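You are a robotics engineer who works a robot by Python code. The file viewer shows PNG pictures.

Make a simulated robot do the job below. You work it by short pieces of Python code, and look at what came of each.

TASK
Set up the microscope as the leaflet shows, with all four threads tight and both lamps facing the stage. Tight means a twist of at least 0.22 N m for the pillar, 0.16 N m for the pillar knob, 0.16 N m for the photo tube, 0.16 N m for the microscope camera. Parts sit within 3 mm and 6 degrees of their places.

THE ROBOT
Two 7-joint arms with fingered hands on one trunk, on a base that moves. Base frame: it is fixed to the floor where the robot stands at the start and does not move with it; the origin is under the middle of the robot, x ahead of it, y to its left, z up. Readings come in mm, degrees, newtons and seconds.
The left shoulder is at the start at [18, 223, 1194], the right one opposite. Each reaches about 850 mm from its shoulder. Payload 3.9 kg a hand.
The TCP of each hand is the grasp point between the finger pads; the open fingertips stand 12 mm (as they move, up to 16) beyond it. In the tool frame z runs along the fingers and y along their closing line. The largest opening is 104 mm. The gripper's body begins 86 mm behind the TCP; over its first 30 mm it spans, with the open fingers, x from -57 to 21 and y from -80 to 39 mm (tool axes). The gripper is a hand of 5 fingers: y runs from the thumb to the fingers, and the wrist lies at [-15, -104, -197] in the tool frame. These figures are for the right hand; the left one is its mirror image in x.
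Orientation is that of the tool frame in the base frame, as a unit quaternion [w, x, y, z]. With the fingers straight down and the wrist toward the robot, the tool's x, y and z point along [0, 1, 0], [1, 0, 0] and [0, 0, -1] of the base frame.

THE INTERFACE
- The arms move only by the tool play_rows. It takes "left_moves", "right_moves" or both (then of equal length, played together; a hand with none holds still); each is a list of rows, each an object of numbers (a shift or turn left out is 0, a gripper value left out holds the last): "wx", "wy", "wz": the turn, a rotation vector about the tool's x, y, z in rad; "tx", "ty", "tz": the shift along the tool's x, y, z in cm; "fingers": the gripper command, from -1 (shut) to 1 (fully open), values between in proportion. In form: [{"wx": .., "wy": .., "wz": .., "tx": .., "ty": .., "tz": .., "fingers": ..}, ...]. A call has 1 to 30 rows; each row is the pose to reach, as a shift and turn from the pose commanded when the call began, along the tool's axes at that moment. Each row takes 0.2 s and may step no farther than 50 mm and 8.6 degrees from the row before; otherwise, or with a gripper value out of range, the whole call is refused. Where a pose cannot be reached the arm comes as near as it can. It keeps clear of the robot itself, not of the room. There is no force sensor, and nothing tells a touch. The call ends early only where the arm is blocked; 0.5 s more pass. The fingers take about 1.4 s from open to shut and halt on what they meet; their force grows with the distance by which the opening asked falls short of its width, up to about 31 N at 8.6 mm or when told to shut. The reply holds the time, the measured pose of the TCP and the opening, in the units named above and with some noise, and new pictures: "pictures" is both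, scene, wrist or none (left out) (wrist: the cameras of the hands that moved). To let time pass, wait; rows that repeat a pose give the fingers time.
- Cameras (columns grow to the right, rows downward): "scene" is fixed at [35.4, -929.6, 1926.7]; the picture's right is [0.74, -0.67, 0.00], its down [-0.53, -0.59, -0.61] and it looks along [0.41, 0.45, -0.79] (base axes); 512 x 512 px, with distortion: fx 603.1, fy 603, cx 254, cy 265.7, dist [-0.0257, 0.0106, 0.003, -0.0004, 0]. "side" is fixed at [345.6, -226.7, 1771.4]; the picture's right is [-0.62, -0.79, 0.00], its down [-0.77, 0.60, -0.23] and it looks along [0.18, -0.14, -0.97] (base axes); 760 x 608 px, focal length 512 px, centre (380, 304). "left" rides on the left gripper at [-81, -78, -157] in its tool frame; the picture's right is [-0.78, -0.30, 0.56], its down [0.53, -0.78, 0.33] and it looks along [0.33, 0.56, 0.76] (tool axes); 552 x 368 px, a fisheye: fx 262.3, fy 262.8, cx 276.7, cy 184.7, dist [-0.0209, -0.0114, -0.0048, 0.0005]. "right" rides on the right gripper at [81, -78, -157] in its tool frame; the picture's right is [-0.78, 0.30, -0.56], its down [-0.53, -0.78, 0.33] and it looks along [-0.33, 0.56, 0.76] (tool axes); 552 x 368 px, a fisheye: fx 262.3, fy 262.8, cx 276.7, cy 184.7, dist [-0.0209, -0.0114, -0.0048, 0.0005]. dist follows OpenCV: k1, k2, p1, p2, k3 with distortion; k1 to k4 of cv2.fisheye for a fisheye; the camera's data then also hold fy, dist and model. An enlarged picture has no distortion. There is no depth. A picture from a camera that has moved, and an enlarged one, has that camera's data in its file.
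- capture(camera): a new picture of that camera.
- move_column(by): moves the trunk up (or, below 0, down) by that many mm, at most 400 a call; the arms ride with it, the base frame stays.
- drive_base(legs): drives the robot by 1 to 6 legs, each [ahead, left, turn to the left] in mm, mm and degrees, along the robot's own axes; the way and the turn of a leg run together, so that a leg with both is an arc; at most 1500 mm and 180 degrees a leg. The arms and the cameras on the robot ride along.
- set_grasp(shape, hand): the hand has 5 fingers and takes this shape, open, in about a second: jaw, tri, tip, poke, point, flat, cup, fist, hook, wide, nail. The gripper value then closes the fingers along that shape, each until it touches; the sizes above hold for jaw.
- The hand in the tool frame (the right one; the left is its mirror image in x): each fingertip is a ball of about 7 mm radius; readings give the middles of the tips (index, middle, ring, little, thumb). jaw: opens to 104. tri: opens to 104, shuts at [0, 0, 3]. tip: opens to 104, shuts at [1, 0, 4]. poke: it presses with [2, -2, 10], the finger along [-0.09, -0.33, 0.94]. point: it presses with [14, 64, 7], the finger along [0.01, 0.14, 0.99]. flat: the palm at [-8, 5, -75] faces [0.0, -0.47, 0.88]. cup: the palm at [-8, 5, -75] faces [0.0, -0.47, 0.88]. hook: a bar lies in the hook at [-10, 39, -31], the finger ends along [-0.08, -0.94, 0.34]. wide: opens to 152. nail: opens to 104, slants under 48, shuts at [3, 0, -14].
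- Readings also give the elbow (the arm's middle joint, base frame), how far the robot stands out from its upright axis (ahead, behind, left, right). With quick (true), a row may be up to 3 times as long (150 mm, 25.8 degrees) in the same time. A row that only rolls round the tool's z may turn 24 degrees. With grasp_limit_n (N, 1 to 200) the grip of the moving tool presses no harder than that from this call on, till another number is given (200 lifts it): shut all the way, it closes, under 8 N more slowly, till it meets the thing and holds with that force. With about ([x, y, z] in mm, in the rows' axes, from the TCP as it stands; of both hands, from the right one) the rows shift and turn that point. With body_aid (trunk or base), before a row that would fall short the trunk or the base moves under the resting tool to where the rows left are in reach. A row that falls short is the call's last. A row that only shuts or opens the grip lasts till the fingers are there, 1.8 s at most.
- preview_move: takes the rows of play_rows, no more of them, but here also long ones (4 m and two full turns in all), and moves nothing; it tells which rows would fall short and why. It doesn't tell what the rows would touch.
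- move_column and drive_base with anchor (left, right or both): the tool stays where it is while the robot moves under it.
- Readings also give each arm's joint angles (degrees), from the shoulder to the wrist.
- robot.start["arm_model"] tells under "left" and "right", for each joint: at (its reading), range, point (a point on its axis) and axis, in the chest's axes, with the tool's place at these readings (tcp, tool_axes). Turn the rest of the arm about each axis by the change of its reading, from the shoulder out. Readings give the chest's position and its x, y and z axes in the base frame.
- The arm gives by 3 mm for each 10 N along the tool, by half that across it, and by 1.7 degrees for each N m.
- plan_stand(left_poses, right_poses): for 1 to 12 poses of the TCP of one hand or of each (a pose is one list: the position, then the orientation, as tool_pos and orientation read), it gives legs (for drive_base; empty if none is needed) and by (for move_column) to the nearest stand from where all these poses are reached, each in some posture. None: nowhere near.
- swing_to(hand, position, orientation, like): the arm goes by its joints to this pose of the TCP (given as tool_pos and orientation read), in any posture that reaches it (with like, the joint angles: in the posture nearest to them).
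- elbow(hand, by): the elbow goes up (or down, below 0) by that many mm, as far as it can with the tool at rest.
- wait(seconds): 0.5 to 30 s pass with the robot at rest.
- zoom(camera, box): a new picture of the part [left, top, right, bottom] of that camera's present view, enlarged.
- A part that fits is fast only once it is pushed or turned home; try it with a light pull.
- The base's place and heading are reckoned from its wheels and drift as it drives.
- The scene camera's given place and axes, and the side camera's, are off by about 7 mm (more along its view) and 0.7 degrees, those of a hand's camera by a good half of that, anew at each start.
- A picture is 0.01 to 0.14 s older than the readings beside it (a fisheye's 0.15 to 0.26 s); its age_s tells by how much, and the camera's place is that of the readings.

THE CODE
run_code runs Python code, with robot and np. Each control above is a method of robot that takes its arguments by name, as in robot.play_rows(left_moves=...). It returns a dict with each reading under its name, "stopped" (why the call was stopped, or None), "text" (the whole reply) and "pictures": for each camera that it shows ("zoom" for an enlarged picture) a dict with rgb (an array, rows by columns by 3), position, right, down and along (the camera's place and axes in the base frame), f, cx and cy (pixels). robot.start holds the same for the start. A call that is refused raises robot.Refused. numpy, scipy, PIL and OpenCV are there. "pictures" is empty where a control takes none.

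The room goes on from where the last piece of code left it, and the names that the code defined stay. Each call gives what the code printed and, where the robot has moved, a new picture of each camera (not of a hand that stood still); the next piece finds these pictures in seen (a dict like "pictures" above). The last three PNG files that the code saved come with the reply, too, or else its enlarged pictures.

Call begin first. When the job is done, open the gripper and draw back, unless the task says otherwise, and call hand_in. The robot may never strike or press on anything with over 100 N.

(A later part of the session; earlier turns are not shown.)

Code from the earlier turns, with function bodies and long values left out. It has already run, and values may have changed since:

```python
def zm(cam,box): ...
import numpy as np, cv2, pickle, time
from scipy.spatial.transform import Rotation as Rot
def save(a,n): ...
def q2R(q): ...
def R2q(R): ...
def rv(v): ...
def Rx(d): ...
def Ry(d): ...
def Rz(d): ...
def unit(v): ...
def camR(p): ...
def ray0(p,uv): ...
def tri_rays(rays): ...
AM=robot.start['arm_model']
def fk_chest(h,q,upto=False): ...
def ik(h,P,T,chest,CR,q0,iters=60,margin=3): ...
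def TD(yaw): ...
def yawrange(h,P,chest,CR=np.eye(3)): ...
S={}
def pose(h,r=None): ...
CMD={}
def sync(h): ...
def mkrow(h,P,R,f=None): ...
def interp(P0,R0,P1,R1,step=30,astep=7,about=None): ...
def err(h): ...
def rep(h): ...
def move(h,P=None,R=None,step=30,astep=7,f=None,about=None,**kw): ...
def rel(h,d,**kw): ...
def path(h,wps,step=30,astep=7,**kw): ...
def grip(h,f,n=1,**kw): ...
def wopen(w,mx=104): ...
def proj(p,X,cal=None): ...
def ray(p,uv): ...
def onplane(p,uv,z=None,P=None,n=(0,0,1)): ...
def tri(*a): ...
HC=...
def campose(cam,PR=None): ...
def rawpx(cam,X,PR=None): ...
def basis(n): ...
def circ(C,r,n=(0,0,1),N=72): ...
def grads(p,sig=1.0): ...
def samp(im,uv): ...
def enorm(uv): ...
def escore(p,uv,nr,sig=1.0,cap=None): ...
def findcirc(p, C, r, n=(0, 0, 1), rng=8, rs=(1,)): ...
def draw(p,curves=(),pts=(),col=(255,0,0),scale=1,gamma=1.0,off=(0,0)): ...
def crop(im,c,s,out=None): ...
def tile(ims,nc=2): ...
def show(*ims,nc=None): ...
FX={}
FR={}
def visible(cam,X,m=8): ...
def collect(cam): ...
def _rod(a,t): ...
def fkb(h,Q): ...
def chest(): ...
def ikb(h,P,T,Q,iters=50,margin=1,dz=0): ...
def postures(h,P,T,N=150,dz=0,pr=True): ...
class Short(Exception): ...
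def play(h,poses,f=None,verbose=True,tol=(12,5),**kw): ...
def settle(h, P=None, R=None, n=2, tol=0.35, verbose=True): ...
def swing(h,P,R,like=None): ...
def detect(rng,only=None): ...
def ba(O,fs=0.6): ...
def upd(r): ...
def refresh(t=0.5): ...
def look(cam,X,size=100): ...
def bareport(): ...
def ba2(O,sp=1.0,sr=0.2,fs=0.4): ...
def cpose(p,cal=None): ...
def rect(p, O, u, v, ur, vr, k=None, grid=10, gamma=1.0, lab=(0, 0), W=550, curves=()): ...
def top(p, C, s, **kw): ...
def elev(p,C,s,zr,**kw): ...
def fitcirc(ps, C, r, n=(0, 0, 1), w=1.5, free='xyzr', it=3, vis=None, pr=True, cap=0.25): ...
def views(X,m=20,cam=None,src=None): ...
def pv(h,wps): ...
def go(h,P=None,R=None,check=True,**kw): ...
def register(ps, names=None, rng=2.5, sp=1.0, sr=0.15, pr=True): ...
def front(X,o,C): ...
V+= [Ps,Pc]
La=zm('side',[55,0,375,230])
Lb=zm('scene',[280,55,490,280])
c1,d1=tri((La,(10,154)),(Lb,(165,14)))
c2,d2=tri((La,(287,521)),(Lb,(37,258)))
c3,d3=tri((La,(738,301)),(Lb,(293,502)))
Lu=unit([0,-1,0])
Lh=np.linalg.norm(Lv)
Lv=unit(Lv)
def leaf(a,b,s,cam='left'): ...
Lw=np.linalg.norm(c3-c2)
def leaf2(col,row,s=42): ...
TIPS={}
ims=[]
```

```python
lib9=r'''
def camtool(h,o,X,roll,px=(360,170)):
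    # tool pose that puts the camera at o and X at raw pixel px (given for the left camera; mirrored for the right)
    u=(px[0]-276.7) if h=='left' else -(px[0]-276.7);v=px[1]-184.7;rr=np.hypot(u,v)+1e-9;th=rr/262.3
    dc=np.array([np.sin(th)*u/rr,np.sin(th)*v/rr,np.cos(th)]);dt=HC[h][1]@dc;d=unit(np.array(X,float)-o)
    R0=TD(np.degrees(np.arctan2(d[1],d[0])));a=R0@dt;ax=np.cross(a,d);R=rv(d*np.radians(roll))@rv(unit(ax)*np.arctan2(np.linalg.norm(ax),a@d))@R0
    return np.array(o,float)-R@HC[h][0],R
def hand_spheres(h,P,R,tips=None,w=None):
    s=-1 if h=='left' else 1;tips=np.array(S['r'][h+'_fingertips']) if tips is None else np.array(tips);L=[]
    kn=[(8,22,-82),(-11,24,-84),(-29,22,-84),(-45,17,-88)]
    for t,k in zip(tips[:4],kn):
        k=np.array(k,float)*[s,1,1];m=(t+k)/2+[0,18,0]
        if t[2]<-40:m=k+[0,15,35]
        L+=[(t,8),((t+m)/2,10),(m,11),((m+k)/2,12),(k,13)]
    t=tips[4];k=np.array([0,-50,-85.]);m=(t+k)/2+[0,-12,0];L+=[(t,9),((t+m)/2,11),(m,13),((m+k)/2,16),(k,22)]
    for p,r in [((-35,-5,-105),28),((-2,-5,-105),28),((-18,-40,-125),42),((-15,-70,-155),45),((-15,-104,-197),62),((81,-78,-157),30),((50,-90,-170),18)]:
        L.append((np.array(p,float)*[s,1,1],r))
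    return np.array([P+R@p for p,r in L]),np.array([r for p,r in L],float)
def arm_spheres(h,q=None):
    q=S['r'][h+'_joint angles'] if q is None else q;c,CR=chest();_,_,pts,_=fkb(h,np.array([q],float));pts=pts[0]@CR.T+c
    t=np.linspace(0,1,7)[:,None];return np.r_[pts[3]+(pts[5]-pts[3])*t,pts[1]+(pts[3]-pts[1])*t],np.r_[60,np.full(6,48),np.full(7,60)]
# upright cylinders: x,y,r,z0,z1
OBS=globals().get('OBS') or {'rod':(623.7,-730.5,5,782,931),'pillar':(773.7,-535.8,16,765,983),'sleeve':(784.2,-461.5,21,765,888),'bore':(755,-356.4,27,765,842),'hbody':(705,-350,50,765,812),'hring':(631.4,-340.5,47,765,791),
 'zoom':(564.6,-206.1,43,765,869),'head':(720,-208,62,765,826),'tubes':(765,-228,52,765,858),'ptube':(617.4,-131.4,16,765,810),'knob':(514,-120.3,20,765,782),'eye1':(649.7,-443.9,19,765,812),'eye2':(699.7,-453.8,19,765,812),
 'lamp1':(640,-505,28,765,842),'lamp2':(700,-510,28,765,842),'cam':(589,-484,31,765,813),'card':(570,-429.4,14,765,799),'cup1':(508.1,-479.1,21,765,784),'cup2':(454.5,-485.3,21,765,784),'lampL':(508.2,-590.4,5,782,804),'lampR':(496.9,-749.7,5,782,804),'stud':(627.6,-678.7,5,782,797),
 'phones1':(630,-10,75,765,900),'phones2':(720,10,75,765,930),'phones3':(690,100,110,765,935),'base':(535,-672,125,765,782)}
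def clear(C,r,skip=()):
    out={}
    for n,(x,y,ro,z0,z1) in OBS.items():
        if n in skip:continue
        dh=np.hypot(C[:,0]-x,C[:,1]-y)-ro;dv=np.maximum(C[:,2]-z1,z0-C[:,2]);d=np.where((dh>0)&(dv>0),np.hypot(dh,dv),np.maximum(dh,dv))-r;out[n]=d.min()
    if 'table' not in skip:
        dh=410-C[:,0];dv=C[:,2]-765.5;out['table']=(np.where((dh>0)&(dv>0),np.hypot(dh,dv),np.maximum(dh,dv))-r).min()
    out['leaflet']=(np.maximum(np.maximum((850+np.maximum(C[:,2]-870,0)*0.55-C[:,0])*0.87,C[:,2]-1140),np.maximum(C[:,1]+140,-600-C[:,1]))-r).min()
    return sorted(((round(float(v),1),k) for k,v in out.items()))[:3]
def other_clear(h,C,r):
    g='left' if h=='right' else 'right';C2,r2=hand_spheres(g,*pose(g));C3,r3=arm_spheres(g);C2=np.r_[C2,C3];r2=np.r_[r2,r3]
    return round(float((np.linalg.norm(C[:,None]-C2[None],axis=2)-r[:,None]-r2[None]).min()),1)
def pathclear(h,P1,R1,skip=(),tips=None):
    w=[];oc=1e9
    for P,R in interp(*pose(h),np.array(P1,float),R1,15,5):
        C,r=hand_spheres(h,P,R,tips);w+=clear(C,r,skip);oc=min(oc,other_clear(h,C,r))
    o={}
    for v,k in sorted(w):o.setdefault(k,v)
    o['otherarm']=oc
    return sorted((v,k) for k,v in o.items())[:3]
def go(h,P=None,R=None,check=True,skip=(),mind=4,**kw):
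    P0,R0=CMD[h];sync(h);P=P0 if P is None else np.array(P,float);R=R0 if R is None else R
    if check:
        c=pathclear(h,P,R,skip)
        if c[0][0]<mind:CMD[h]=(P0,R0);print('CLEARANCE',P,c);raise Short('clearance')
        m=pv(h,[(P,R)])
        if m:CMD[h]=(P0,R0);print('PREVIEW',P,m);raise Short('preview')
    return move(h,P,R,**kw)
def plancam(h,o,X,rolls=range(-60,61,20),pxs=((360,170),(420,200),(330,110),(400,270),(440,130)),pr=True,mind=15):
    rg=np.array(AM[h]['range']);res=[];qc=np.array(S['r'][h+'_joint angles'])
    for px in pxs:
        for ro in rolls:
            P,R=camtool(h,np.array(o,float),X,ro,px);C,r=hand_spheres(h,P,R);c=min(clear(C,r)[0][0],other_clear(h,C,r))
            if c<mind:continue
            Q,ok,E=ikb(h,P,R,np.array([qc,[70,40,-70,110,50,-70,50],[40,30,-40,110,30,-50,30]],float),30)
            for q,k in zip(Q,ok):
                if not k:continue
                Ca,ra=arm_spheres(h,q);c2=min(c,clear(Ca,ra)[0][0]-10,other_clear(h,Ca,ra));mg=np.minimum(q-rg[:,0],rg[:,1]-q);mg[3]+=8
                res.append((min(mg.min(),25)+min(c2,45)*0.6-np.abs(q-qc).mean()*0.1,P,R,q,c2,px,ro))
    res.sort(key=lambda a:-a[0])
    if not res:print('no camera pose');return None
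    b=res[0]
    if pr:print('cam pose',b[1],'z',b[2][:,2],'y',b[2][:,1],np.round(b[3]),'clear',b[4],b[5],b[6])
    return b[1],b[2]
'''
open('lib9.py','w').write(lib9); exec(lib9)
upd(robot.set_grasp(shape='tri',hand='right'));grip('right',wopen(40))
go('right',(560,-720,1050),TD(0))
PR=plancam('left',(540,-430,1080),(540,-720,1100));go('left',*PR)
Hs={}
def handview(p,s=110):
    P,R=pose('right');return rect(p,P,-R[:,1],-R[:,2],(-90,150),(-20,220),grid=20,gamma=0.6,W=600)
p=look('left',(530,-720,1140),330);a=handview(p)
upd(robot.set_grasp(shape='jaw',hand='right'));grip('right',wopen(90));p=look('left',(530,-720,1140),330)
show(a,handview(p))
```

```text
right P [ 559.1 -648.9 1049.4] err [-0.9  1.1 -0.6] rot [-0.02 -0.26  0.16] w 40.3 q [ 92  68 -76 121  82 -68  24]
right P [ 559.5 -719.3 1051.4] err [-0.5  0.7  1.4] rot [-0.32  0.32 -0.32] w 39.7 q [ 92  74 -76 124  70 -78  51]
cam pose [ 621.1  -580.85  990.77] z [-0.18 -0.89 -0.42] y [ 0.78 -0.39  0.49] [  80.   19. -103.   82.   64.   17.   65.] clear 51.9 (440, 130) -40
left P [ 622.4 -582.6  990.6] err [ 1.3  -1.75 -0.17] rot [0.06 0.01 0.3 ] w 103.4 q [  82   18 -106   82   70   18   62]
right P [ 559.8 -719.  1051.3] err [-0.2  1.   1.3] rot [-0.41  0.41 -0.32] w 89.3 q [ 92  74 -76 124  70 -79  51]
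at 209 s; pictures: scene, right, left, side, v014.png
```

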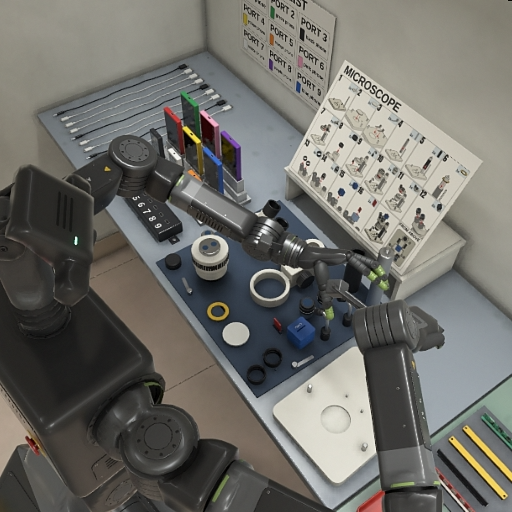

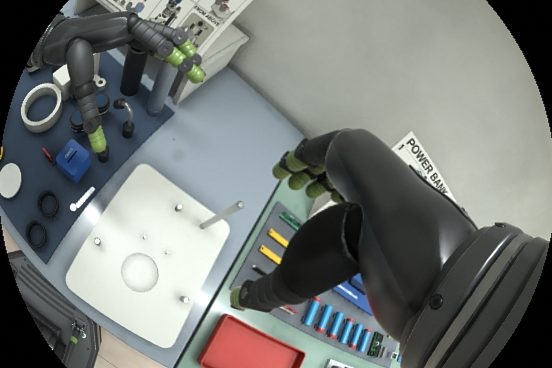

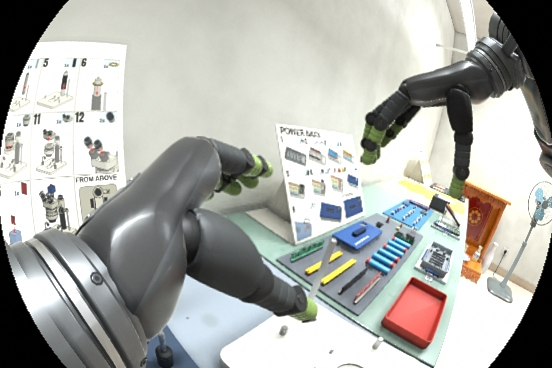

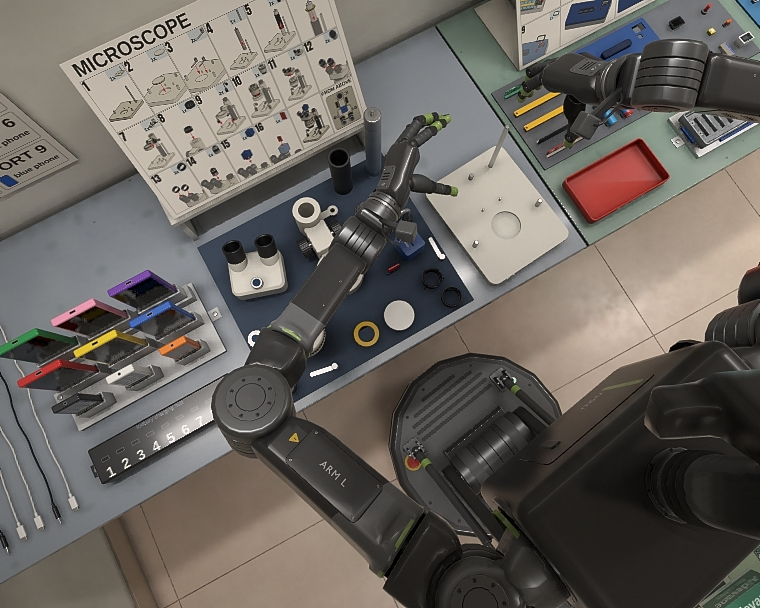

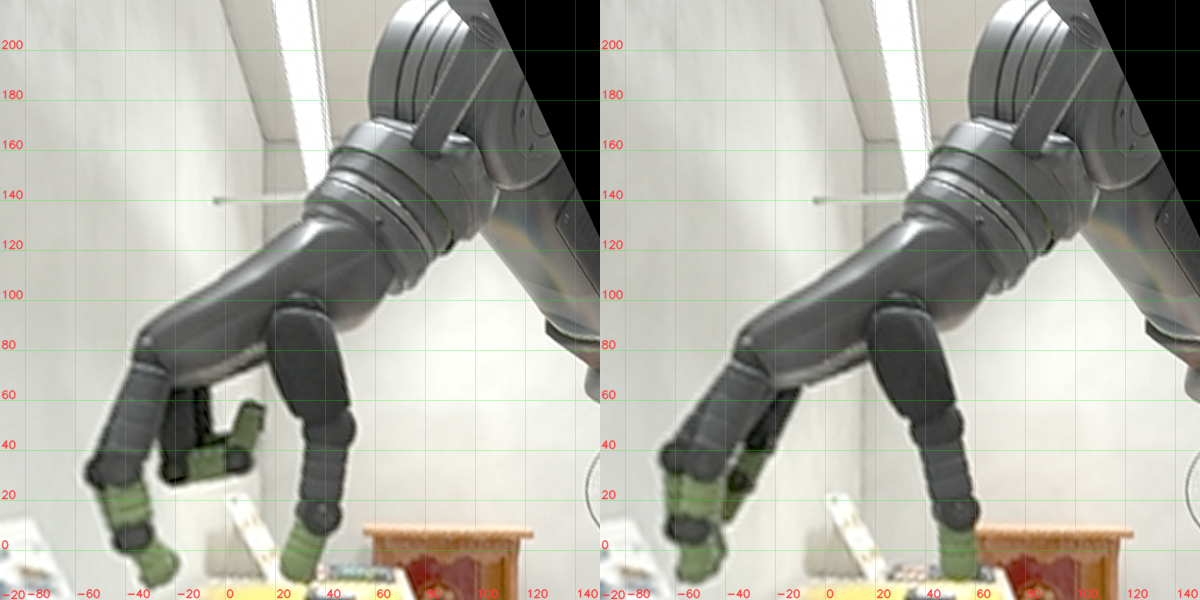

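```python
lib10=r'''
def hand_spheres(h,P,R,tips=None,w=None):
    s=-1 if h=='left' else 1;tips=np.array(S['r'][h+'_fingertips']) if tips is None else np.array(tips);L=[]
    kn=[(11,30,-78),(-9,30,-78),(-28,25,-76),(-45,18,-78)]
    for t,k in zip(tips[:4],kn):
        k=np.array(k,float)*[s,1,1]
        if t[2]<-40:
            m=np.array([t[0],20,-36.]);m2=np.array([t[0],-3,-36.]);L+=[(t,8),(m,9),(m2,9),((m+m2)/2,9),((m+k)/2,10)]
        else:
            m=np.array([(t[0]*2+k[0])/3,42+0.33*t[1],-31.]);d=np.array([t[0],min(t[1]+9,t[1]*0.75+16),t[2]-12]);L+=[(t,7.5),(d,8.5),((d+m)/2,9),(m,10),((m+k)/2,11),(k,13)]
    t=tips[4];k=np.array([5*s,-30,-85.]);m=np.array([0,-36+0.2*t[1],-48.]);d=np.array([t[0],t[1]*0.75-15,t[2]-16]);L+=[(t,7.5),(d,9),((d+m)/2,10),(m,12),((m+k)/2,15),(k,17)]
    for p,r in [((-35,5,-88),20),((0,5,-88),20),((-35,-30,-108),24),((0,-30,-108),24),((-15,-60,-135),38),((-15,-80,-160),42),((-15,-104,-197),58),((84,-82,-165),27),((50,-90,-175),14)]:
        L.append((np.array(p,float)*[s,1,1],r))
    return np.array([P+R@p for p,r in L]),np.array([r for p,r in L],float)
def shape(h,sh,w=None):
    upd(robot.set_grasp(shape=sh,hand=h))
    if w is not None:grip(h,wopen(w,152 if sh=='wide' else 104),verbose=False)
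    tips(h)
def tips(h):
    print(h,'width',S['r'][h+'_gripper_width'],'tips',S['r'][h+'_fingertips'])
    return np.array(S['r'][h+'_fingertips'])
def settle(h,P=None,R=None,n=3,tol=0.3,rtol=0.2,verbose=True):
    # free air only: bring the measured pose to P,R
    P=CMD[h][0] if P is None else np.array(P,float);R=CMD[h][1] if R is None else R
    for i in range(n):
        Pm,Rm=pose(h)
        if np.linalg.norm(Pm-P)<tol and np.degrees(np.linalg.norm(Rot.from_matrix(Rm@R.T).as_rotvec()))<rtol:break
        sync(h);move(h,P,R,verbose=False)
    CMD[h]=(P,R)
    if verbose:rep(h)
'''
open('lib10.py','w').write(lib10); exec(lib10)
go('left',(560,-330,1050),TD(-20))
go('left',(520,-120,1050),TD(-20))
shape('right','tri',80)
go('right',(520,-520,950),TD(20))
go('right',(489.5,-380.4,830),TD(20))
for i in range(3):settle('right',n=1,tol=0.1)
p=look('right',FX['disc'],170);register([p]);show(draw(p,[circ(FX['disc'],30)],[pose('right')[0]+pose('right')[1]@t for t in tips('right')]))
```

```text
left P [ 559.5 -329.5 1050.7] err [-0.5  0.5  0.7] rot [-0.16  0.03  0.05] w 103.4 q [100  43 -85 122  69 -77  62]
left P [ 519.7 -118.  1048. ] err [-0.3  2.  -2. ] rot [-0.25 -0.04  0.05] w 103.4 q [ 96  83 -78 127  84 -68  27]
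right width 79.6 tips [[8.0, 46.3, 3.5], [-9.5, 47.3, 4.5], [-25.6, -7.1, -55.3], [-35.9, -7.5, -62.2], [1.0, -48.3, 3.0]]
right P [ 518.4 -518.3  951.2] err [-1.6  1.7  1.2] rot [0.1  0.35 0.11] w 79.6 q [ 86  48 -88 132  51 -76  68]
right P [ 491.  -382.1  832.5] err [ 1.5 -1.7  2.5] rot [ 0.06 -0.32  0.11] w 79.6 q [ 70  20 -98 119  27 -82  84]
right P [ 489.7 -381.3  829.1] err [ 0.2 -0.9 -0.9] rot [ 0.06 -0.32  0.11] w 79.6 q [ 70  20 -98 118  27 -82  84]
right P [ 490.  -379.1  828.4] err [ 0.5  1.3 -1.6] rot [-0.35  0.1   0.2 ] w 79.6 q [ 70  19 -98 118  28 -82  84]
right P [ 488.2 -380.2  831.9] err [-1.3  0.2  1.9] rot [ 0.32  0.06 -0.37] w 79.6 q [ 70  20 -98 119  28 -82  85]
reg [-0.17 -0.29  0.11] [ 0.02 -0.   -0.04] [('washer', 0.06), ('disc', 0.07)]
right width 79.6 tips [[8.0, 46.3, 3.5], [-9.5, 47.3, 4.5], [-25.6, -7.1, -55.3], [-35.9, -7.5, -62.2], [1.0, -48.3, 3.0]]
at 224 s; pictures: scene, right, left, side, v015.png
```

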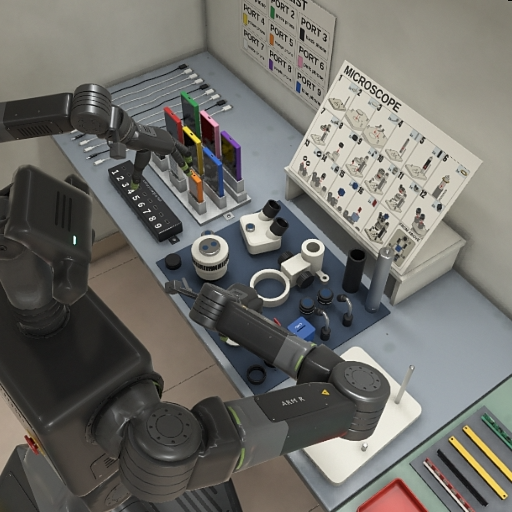

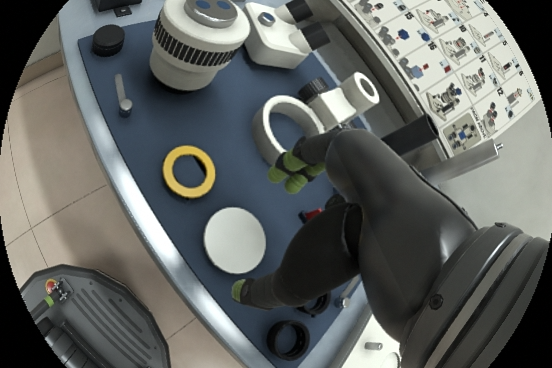

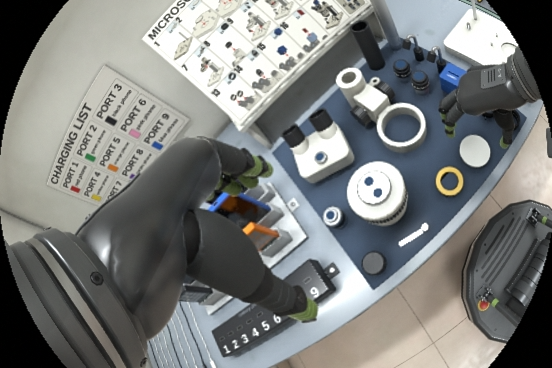

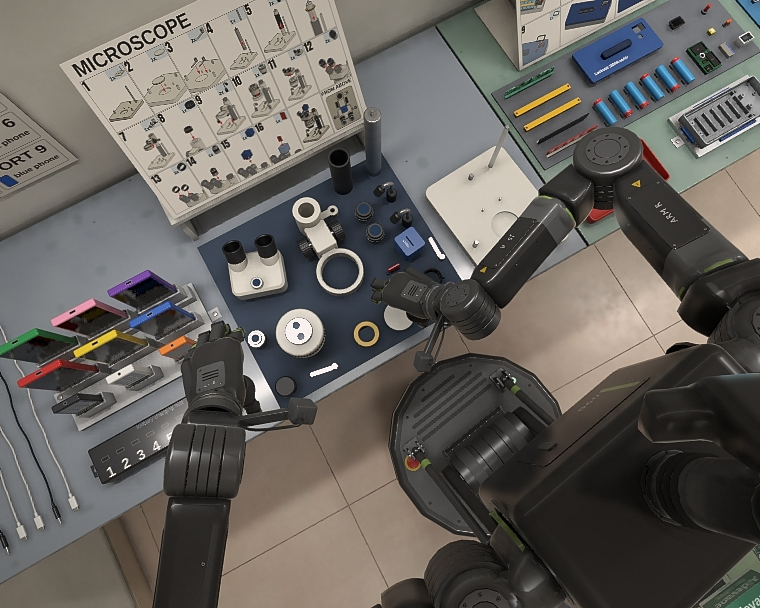

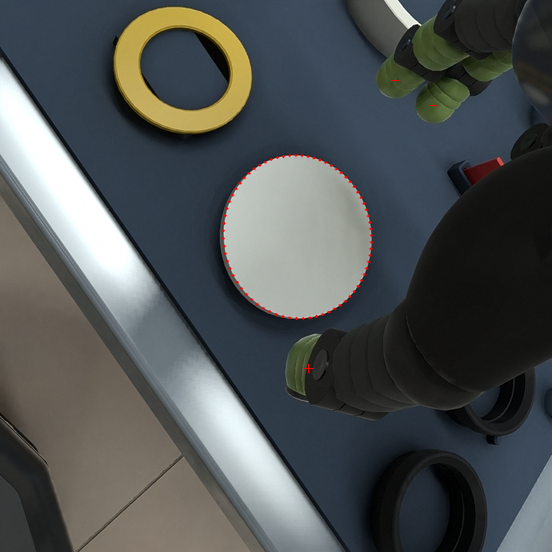

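```python
sync('right');P0,R0=CMD['right']
for d in [(0,0,0),(0,0,0),(0.5,0,0),(1,0,0),(1.5,0,0),(2,0,0),(1.5,0,0),(1,0,0),(0,0,0),(0,0,-0.5),(0,0,-1),(0,0,-2),(0,0,-4),(0,0,-6),(0,0,-4),(0,0,-2),(0,0,0),(0,1,0),(0,2,0),(0,1,0),(0,0,0)]:
    move('right',P0+d,R0,verbose=False);e1,w1=err('right');t=S['r']['t'];refresh(1);e2,w2=err('right');print(d,e1,w1,e2,w2,t,S['r']['chest position'])
```

```text
(0, 0, 0) [0. 0. 0.] [0. 0. 0.] [0. 0. 0.] [0. 0. 0.] 224.5 [104.1, -414.8, 1175.7]
(0, 0, 0) [0. 0. 0.] [0. 0. 0.] [0. 0. 0.] [0. 0. 0.] 225.8 [104.1, -414.8, 1175.7]
(0.5, 0, 0) [-0.1 -0.6  0.1] [0. 0. 0.] [ 0.  -0.6  0.2] [0. 0. 0.] 227.3 [104.1, -414.8, 1175.7]
(1, 0, 0) [ 2.2 -2.  -0.8] [0. 0. 0.] [ 2.  -1.9 -0.6] [-0.   -0.    0.07] 229.0 [104.1, -414.8, 1175.7]
(1.5, 0, 0) [ 0.7 -0.9 -0.6] [0. 0. 0.] [ 0.9 -1.3 -0.5] [0. 0. 0.] 230.7 [104.1, -414.8, 1175.7]
(2, 0, 0) [ 0.4 -1.3 -0.5] [0. 0. 0.] [ 0.3 -1.3 -0.5] [0. 0. 0.] 232.0 [104.1, -414.8, 1175.7]
(1.5, 0, 0) [ 0.7 -0.4 -0.9] [0. 0. 0.] [ 0.7 -0.3 -0.9] [-0.   -0.    0.07] 233.5 [104.1, -414.8, 1175.7]
(1, 0, 0) [ 1.  -0.3 -0.8] [0. 0. 0.] [ 0.9 -0.2 -0.8] [-0.   -0.    0.07] 235.2 [104.1, -414.8, 1175.7]
(0, 0, 0) [ 0.1 -0.9 -2.2] [0. 0. 0.] [ 0.  -0.7 -2.2] [-0.   -0.    0.07] 236.6 [104.1, -414.8, 1175.7]
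(0, 0, -0.5) [ 2.5 -1.1 -1.5] [0. 0. 0.] [ 2.5 -1.1 -1.6] [0. 0. 0.] 238.1 [104.1, -414.8, 1175.7]
(0, 0, -1) [ 2.3 -1.4 -1.8] [0. 0. 0.] [ 2.2 -1.3 -1.8] [-0.   -0.    0.07] 239.7 [104.1, -414.8, 1175.7]
(0, 0, -2) [ 2.2 -1.3 -0.8] [-0.   -0.    0.07] [ 2.3 -1.3 -0.8] [0. 0. 0.] 241.0 [104.1, -414.8, 1175.7]
(0, 0, -4) [ 0.7 -0.3 -0.7] [0. 0. 0.] [ 0.7 -0.2 -0.6] [-0.   -0.    0.07] 242.5 [104.1, -414.8, 1175.7]
(0, 0, -6) [ 0.6 -0.7 -0.5] [0. 0. 0.] [ 0.6 -0.6 -0.4] [0. 0. 0.] 244.0 [104.1, -414.8, 1175.7]
(0, 0, -4) [-1.1  0.7 -1.6] [0. 0. 0.] [-1.2  0.8 -1.6] [-0.   -0.    0.07] 245.5 [104.1, -414.8, 1175.7]
(0, 0, -2) [-0.6 -1.1 -1.1] [-0.   -0.    0.07] [-0.6 -1.2 -1.2] [0. 0. 0.] 247.0 [104.1, -414.8, 1175.7]
(0, 0, 0) [ 0.3 -0.8 -1.7] [0. 0. 0.] [ 0.2 -0.8 -1.8] [-0.   -0.    0.07] 248.5 [104.1, -414.8, 1175.7]
(0, 1, 0) [-0.4 -1.3  0.4] [-0.   -0.    0.07] [-0.3 -1.3  0.4] [-0.   -0.    0.07] 249.9 [104.1, -414.8, 1175.7]
(0, 2, 0) [ 0.1 -0.4 -1. ] [-0.   -0.    0.07] [ 0.  -0.3 -1.1] [-0.   -0.    0.07] 251.6 [104.1, -414.8, 1175.7]
(0, 1, 0) [ 0.5 -0.8 -1.3] [0. 0. 0.] [ 0.5 -0.7 -1.2] [0. 0. 0.] 253.1 [104.1, -414.8, 1175.7]
(0, 0, 0) [ 0.  -0.2 -1. ] [0. 0. 0.] [ 0.  -0.2 -1. ] [0. 0. 0.] 254.6 [104.1, -414.8, 1175.7]
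at 256 s; pictures: scene, side
```

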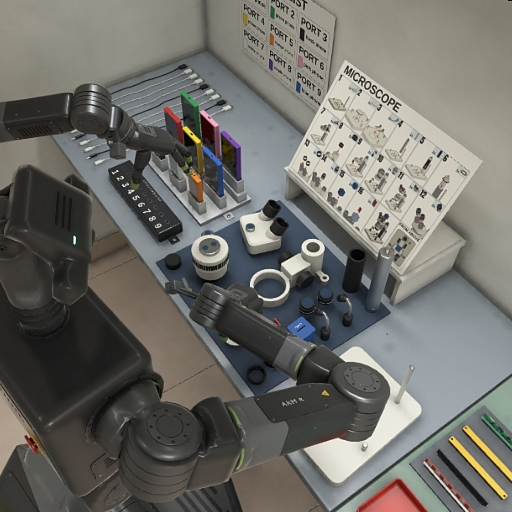

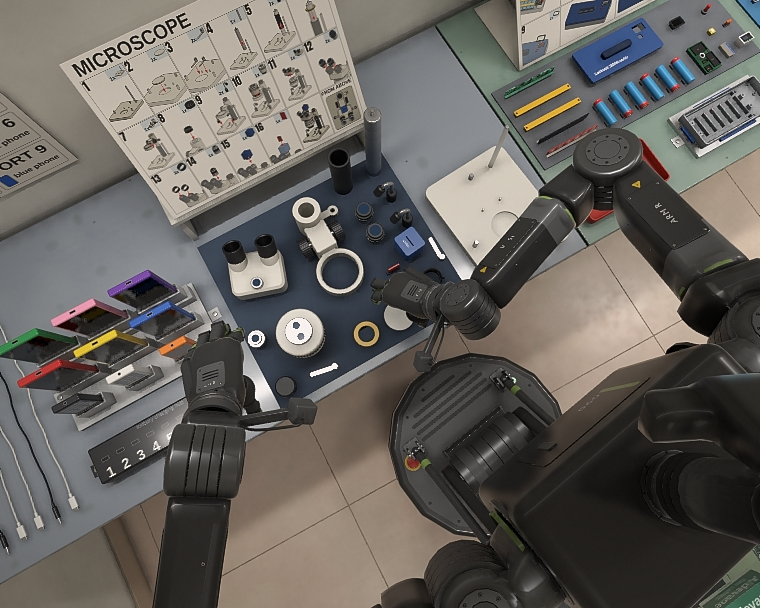

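```python
def truepos(p,names):
    # camera translation from known circles with orientation held at that of the first picture
    obs=[]
    for n in names:
        C,r,_=fitcirc([p],FX[n],FR[n],free='xyz',pr=False,w=2.5);obs.append(FX[n]-C)
    return np.mean(obs,0)
FR['washer']=24.95
ref=None
for d in [(0,0,0),(0.5,0,0),(1,0,0),(1.5,0,0),(1.5,0,-1),(1.5,0,-2),(1.5,1,-2),(0,0,0)]:
    move('right',P0+d,R0,verbose=False);p=look('right',(495,-345,776),150)
    if ref is None:ref=p
    p['_R']=camR(ref)
    t=truepos(p,['washer','disc'])
    print(d,'read',pose('right')[0]-P0-d,'cam',p['position']-ref['position']-d,'true',p['position']+t-ref['position']-d,p['right'].tolist())
show(np.zeros((8,8,3),np.uint8))
```

```text
(0, 0, 0) read [ 0.  -0.2 -1. ] cam [0. 0. 0.] true [ 0.28 -0.1  -0.5 ] [0.5424, -0.633, 0.5524]
(0.5, 0, 0) read [-0.3 -0.8 -0.5] cam [1.5 1.8 0.9] true [ 0.94  0.06 -0.26] [0.5421, -0.6338, 0.5518]
(1, 0, 0) read [-0.9 -0.8 -0.5] cam [1.  1.8 0.9] true [ 0.4   0.06 -0.31] [0.5422, -0.6338, 0.5517]
(1.5, 0, 0) read [-1.4 -0.8 -0.5] cam [0.5 1.8 0.8] true [-0.09  0.03 -0.29] [0.5421, -0.6338, 0.5517]
(1.5, 0, -1) read [ 1.7 -0.4  0. ] cam [0.6 0.5 0.6] true [ 1.    0.23 -0.07] [0.5423, -0.6335, 0.552]
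(1.5, 0, -2) read [ 1.7 -0.6  0.5] cam [0.7 1.1 0.4] true [0.76 0.37 0.  ] [0.5416, -0.6351, 0.5507]
(1.5, 1, -2) read [ 1.3 -0.5 -1.3] cam [ 0.6  1.  -0.1] true [ 0.55  0.54 -0.46] [0.5406, -0.634, 0.553]
(0, 0, 0) read [ 0.9 -1.3 -1. ] cam [-1.2  0.3 -0.7] true [-0.12 -0.25 -0.97] [0.542, -0.6336, 0.552]
at 264 s; pictures: scene, side, v016.png
```

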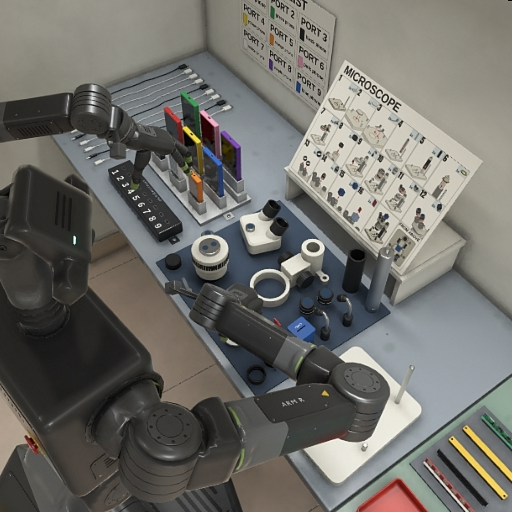

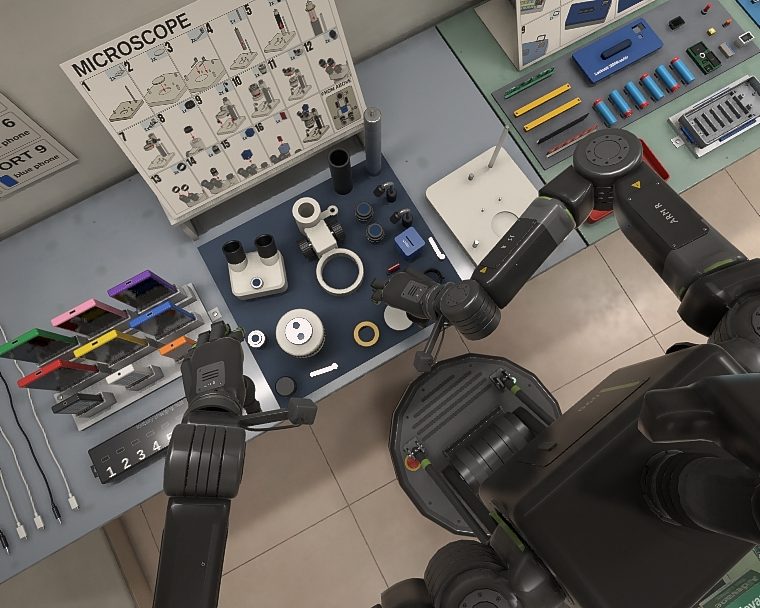

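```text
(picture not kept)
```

```python
lib11=r'''
NF=globals().get('NF') or {'left':1,'right':1}
def sync(h):
    CMD[h]=pose(h);NF[h]=1
def filt(h):
    NF[h]+=1;g=max(1/NF[h],0.15);e,w=err(h);P,R=CMD[h];CMD[h]=(P+g*e,rv(np.radians(w)*max(g,0.3))@R)
TGT=globals().get('TGT') or {}
def go(h,P=None,R=None,check=True,skip=(),mind=4,learn=True,**kw):
    P0,R0=TGT.get(h,CMD[h]);P=P0 if P is None else np.array(P,float);R=R0 if R is None else R
    if check:
        c=pathclear(h,P,R,skip)
        if c[0][0]<mind:print('CLEARANCE',P,c);raise Short('clearance')
        m=pv(h,[(P,R)])
        if m:print('PREVIEW',P,m);raise Short('preview')
    r=move(h,P,R,**kw)
    if learn:filt(h)
    return r
def move(h,P=None,R=None,step=30,astep=7,f=None,about=None,**kw):
    P0,R0=CMD[h];Pt,Rt=TGT.get(h,CMD[h])
    P=Pt if P is None else np.array(P,float);R=Rt if R is None else R
    TGT[h]=(P,R)
    try:return play(h,interp(P0,R0,P,R,step,astep,about),f,**kw)
    except Exception:TGT[h]=CMD[h];raise
def rel(h,d,**kw): return move(h,TGT[h][0]+np.array(d,float),**kw)
def gorel(h,d,**kw): return go(h,TGT[h][0]+np.array(d,float),**kw)
def close(h,N,w=0,n=2):
    r=grip(h,wopen(w) if w else -1,n=n,grasp_limit_n=N,verbose=False);refresh(0.5);return tips(h)
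def opn(h,w,n=1):
    r=grip(h,wopen(w,152 if S['r'][h+'_shape']=='wide' else 104),n=n,verbose=False);return tips(h)
def tipw(h):
    P,R=pose(h);return P+np.array(S['r'][h+'_fingertips'])@R.T
def blank():show(np.zeros((4,4,3),np.uint8))
'''
open('lib11.py','w').write(lib11); exec(lib11)
CMD['right']=(P0+[0.5,-0.8,-0.8],R0);NF['right']=8
go('right',(489.7,-380.4,800),TD(20))
go('right',(489.7,-380.4,780.8),step=8,mind=0)
p=look('right',FX['disc'],130);a=draw(p,[],tipw('right'))
close('right',6)
p=look('right',FX['disc'],130);show(a,draw(p,[circ(FX['disc'],30)],tipw('right')))
```

```text
right P [ 491.3 -379.3  797.7] err [ 1.6  1.1 -2.3] rot [-0.32 -0.06  0.2 ] w 79.6 q [  68   19 -101  115   24  -79   85]
right P [ 489.4 -380.5  780.6] err [-0.3 -0.1 -0.2] rot [-0.25  0.04  0.11] w 79.6 q [  66   19 -102  113   21  -77   85]
right width 52.6 tips [[8.8, 32.9, 3.3], [-9.2, 32.2, 4.4], [-24.8, -6.4, -63.3], [-36.4, -7.3, -67.7], [0.0, -35.9, 3.3]]
at 269 s; pictures: scene, right, side, v017.png
```

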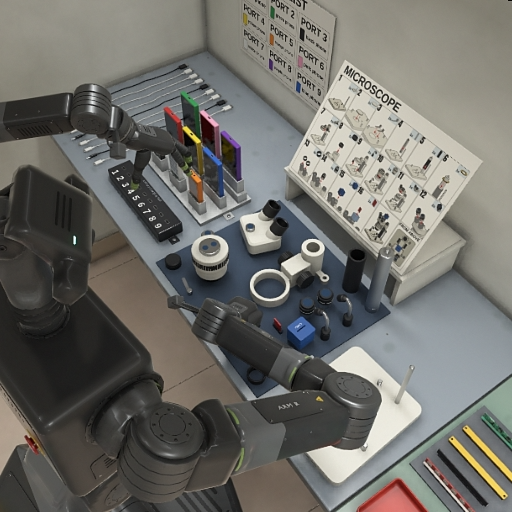

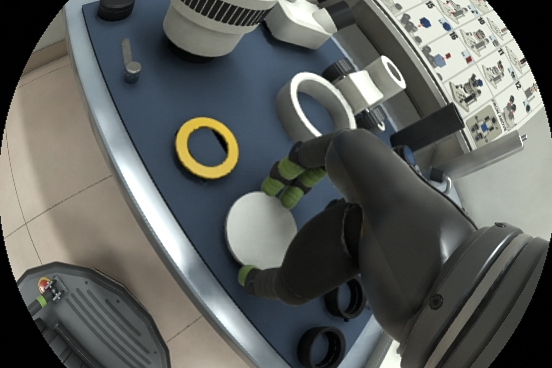

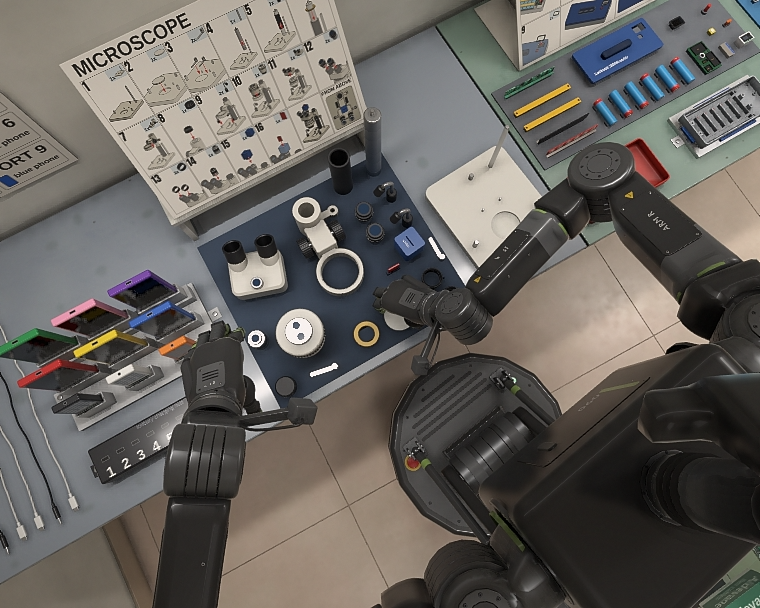

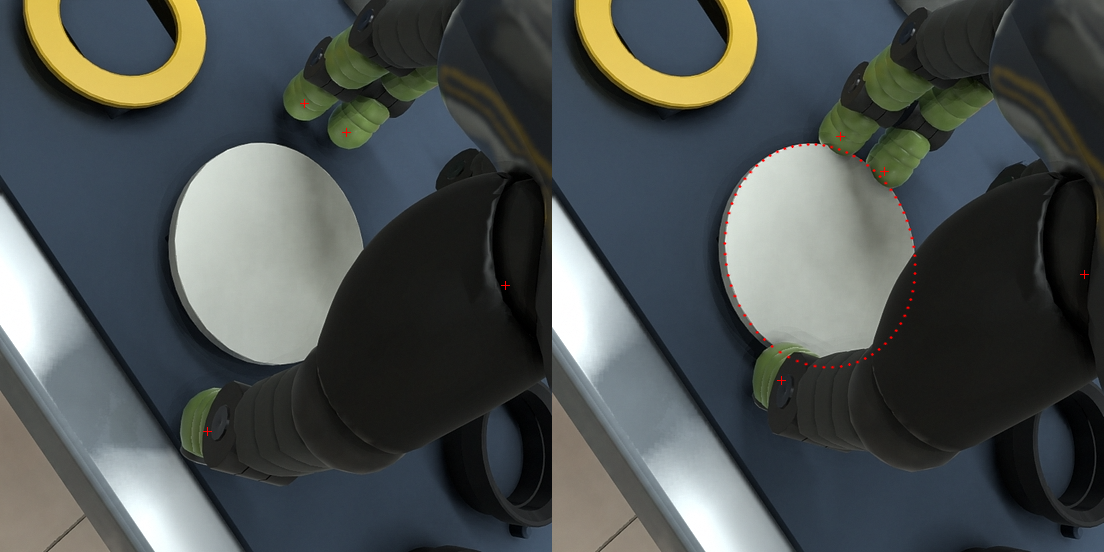

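```python
for h in ('left','right'):
    vs={p['pid']:p for p in V if p['cam']==h}.values()
    t=np.mean([p['tool'][1].T@(p['position']-p['tool'][0]) for p in vs],0);Rm=Rot.from_matrix([p['tool'][1].T@camR(p) for p in vs]).mean().as_matrix();print(h,t,Rm.T.round(4).tolist())
    HC[h]=(HC[h][0],Rm)
lib12=r'''
def intool(p):
    # the same picture with the camera placed in the tool frame
    q=dict(p);q['position']=HC[p['cam']][0];q['_R']=HC[p['cam']][1];q['fix']=None;return q
def tool_from_pic(p):
    # tool pose as the (registered) hand picture gives it
    o,R=cpose(p);o0,R0=cpose(intool(p));Rt=R@R0.T;return o-Rt@o0,Rt
def tilt(n):
    n=unit(n);n=n*np.sign(n[2]);return np.degrees([np.arctan2(n[0],n[2]),np.arctan2(n[1],n[2])])
'''
open('lib12.py','w').write(lib12); exec(lib12)
rel('right',(0,0,25),step=6)
go('right',(490,-420,850))
go('right',(502.6,-670.1,850),TD(20),step=25)
FX.pop('disc')
go('right',(502.6,-670.1,810),step=12)
tips('right')
p=look('right',(502.6,-670.1,795),130);q=intool(p)
C,r,n=fitcirc([q],(0,-1,3.5),30,free='xyzn',w=3)
show(draw(q,[circ(C,30,n)]),draw(p,[circ(FX['recess'],30.6)]))
```

```text
left [ -81.08  -78.19 -157.38] [[-0.7764, -0.2958, 0.5566], [0.5344, -0.7771, 0.3325], [0.3342, 0.5555, 0.7614]]
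right [  80.51  -77.83 -157.22] [[-0.7764, 0.2956, -0.5566], [-0.5344, -0.7769, 0.3328], [-0.3341, 0.5559, 0.7612]]
right P [ 489.7 -380.2  805.6] err [ 0.   0.2 -0.2] rot [-0.25  0.04  0.11] w 52.9 q [  68   19 -100  116   24  -80   85]
right P [ 491.7 -419.8  849. ] err [ 1.7  0.2 -1. ] rot [0.07 0.09 0.11] w 52.5 q [ 73  28 -97 124  30 -80  83]
right P [ 500.7 -669.5  849.3] err [-1.9  0.6 -0.7] rot [0.16 0.03 0.11] w 8.0 q [  76   76 -100  130   40  -46   53]
right P [ 500.7 -669.   809.6] err [-1.9  1.1 -0.4] rot [0.16 0.03 0.2 ] w 0.0 q [  71   73 -102  126   31  -42   58]
right width 0.0 tips [[8.9, 3.0, 3.9], [-9.1, 3.0, 2.8], [-24.9, -6.8, -62.3], [-36.0, -7.4, -68.4], [0.3, -5.0, 2.2]]
circ [-2.4   0.96 10.25] r 30.00 n [0.085, 0.219, 0.972] med 0.20 N 47
at 277 s; pictures: scene, right, side, v018.png
```

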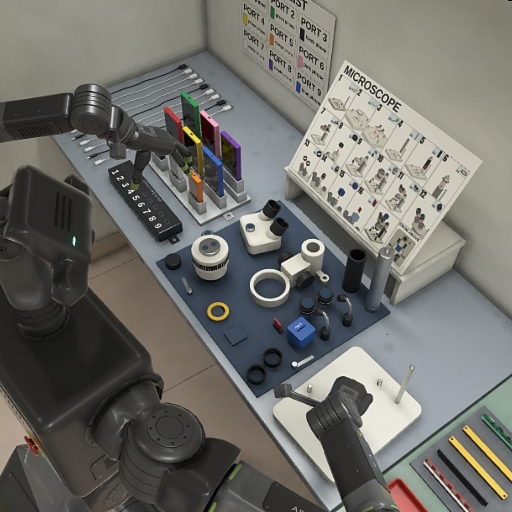

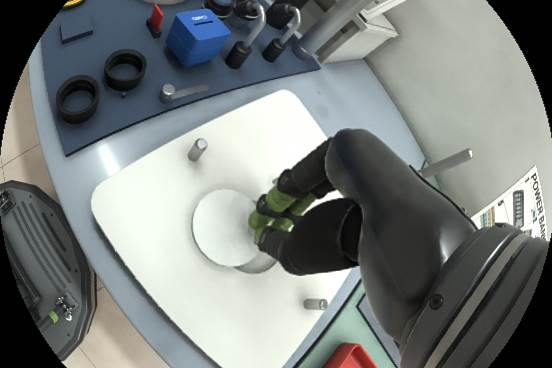

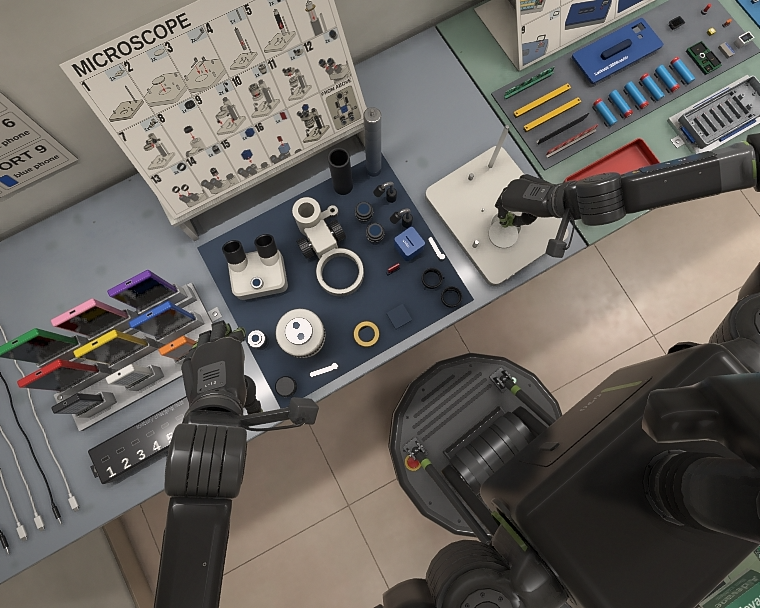

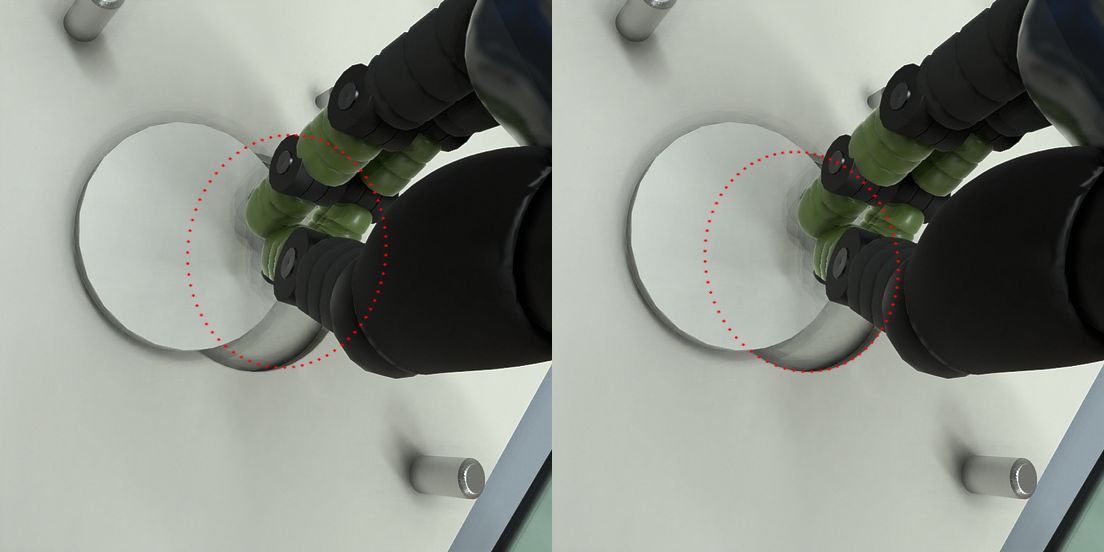

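```python
rel('right',(0,0,50));opn('right',80)
p=look('right',(497,-655,785),170);register([p],['lampL','lampR'])
ps=look('side',(497,-655,785),170)
X=onplane(p,findcirc(p,(495,-650,787),30,rng=12)[0],787)
C,r,n=fitcirc([p],X,30,free='xyzn',w=1.5);PT['disc']=C
show(draw(p,[circ(C,30,n),circ(FX['recess'],30.6)]),draw(ps,[circ(C,30,n),circ(FX['recess'],30.6)]))
```

```text
right P [ 501.2 -669.9  859.9] err [-1.4  0.2 -0.1] rot [0.16 0.03 0.11] w 0.0 q [ 76  76 -99 130  41 -47  52]
right width 79.5 tips [[7.4, 45.5, 4.3], [-9.2, 46.9, 3.9], [-24.8, -7.4, -56.0], [-36.6, -8.8, -62.2], [0.2, -47.9, 3.0]]
reg [ 1.49  0.6  -0.1 ] [-0.14 -0.02  0.36] [('lampL', 0.24), ('lampR', 0.29)]
circ [ 492.53 -651.59  785.15] r 30.00 n [-0.004, -0.002, 1.0] med 0.08 N 96
at 279 s; pictures: scene, right, side, v019.png
```

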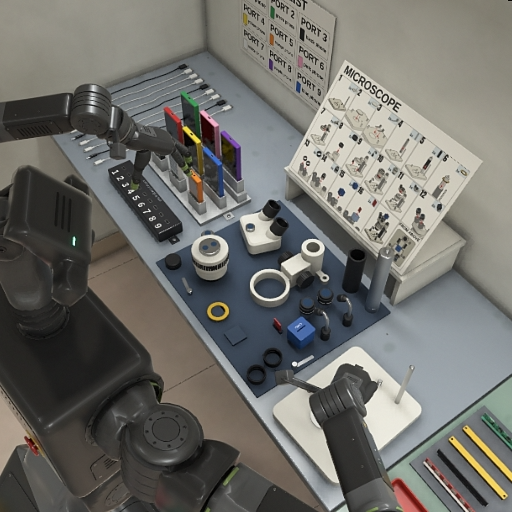

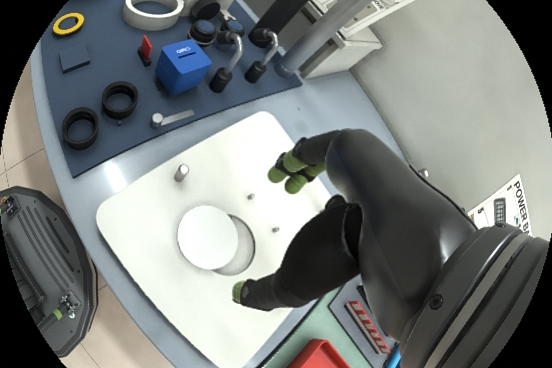

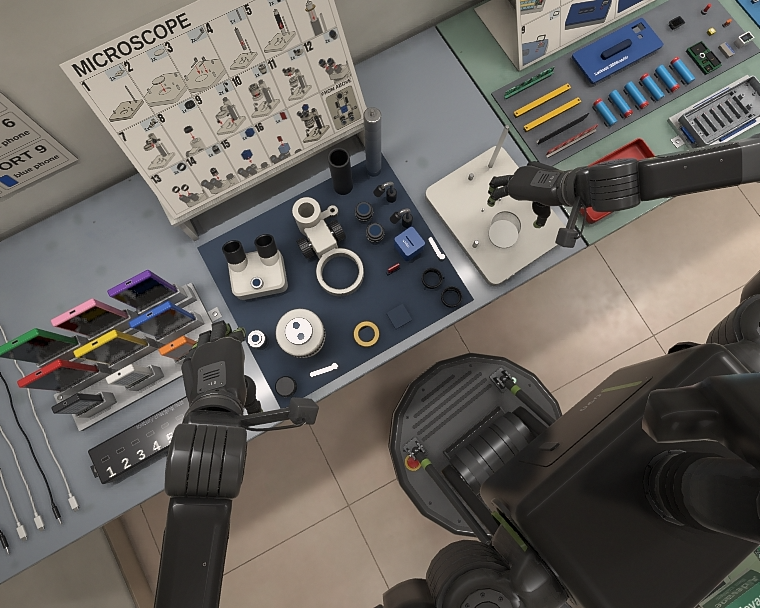

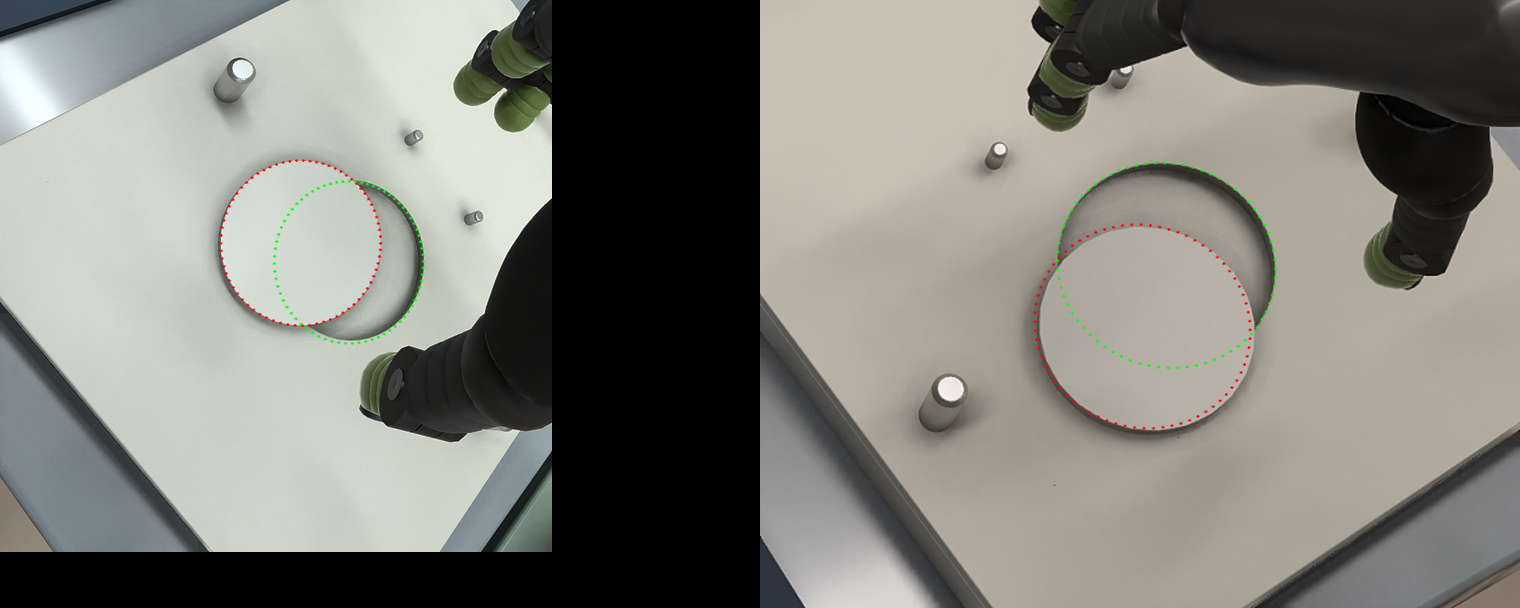

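```python
C,r,n=fitcirc([ps],(492,-652,786),30,free='xy',w=1.5);u=FX['recess']-C;u[2]=0;u=unit(u);yaw=np.degrees(np.arctan2(-u[1],-u[0]));print(yaw)
P=C+u*5.5
go('right',(P[0],P[1],860),TD(yaw))
go('right',(P[0],P[1],810),skip=['base'])
go('right',(P[0],P[1],793.8),skip=['base'],step=5);tips('right')
a=look('right',(497,-660,785),150)
P=FX['recess']+u*4
move('right',(P[0],P[1],793.8),step=3)
b=look('right',(497,-660,785),150);show(a,b)
```

```text
circ [ 491.14 -651.74  786.  ] r 30.00 n  med 0.07 N 96
122.02842103261492
right P [ 493.3 -656.6  859.5] err [-0.76 -0.2  -0.5 ] rot [ 0.14 -0.08  0.02] w 79.6 q [ 83  59 -99  98 122 -73 -94]
right P [ 493.7 -655.   808.5] err [-0.36  1.4  -1.5 ] rot [ 0.14 -0.08  0.02] w 79.6 q [  78   56 -101   94  120  -68  -98]
right P [ 493.9 -655.5  793.9] err [-0.16  0.9   0.1 ] rot [ 0.14 -0.08  0.02] w 79.6 q [  77   55 -101   92  120  -67  -99]
right width 79.6 tips [[7.4, 45.5, 4.3], [-9.2, 46.9, 3.9], [-24.8, -7.4, -56.0], [-36.6, -8.8, -62.2], [0.2, -47.9, 3.0]]
right P [ 505.1 -674.6  793.9] err [ 0.34 -1.1   0.1 ] rot [ 0.25 -0.05 -0.09] w 79.6 q [  76   56 -100   88  121  -69 -102]
at 287 s; pictures: scene, right, side, v020.png
```

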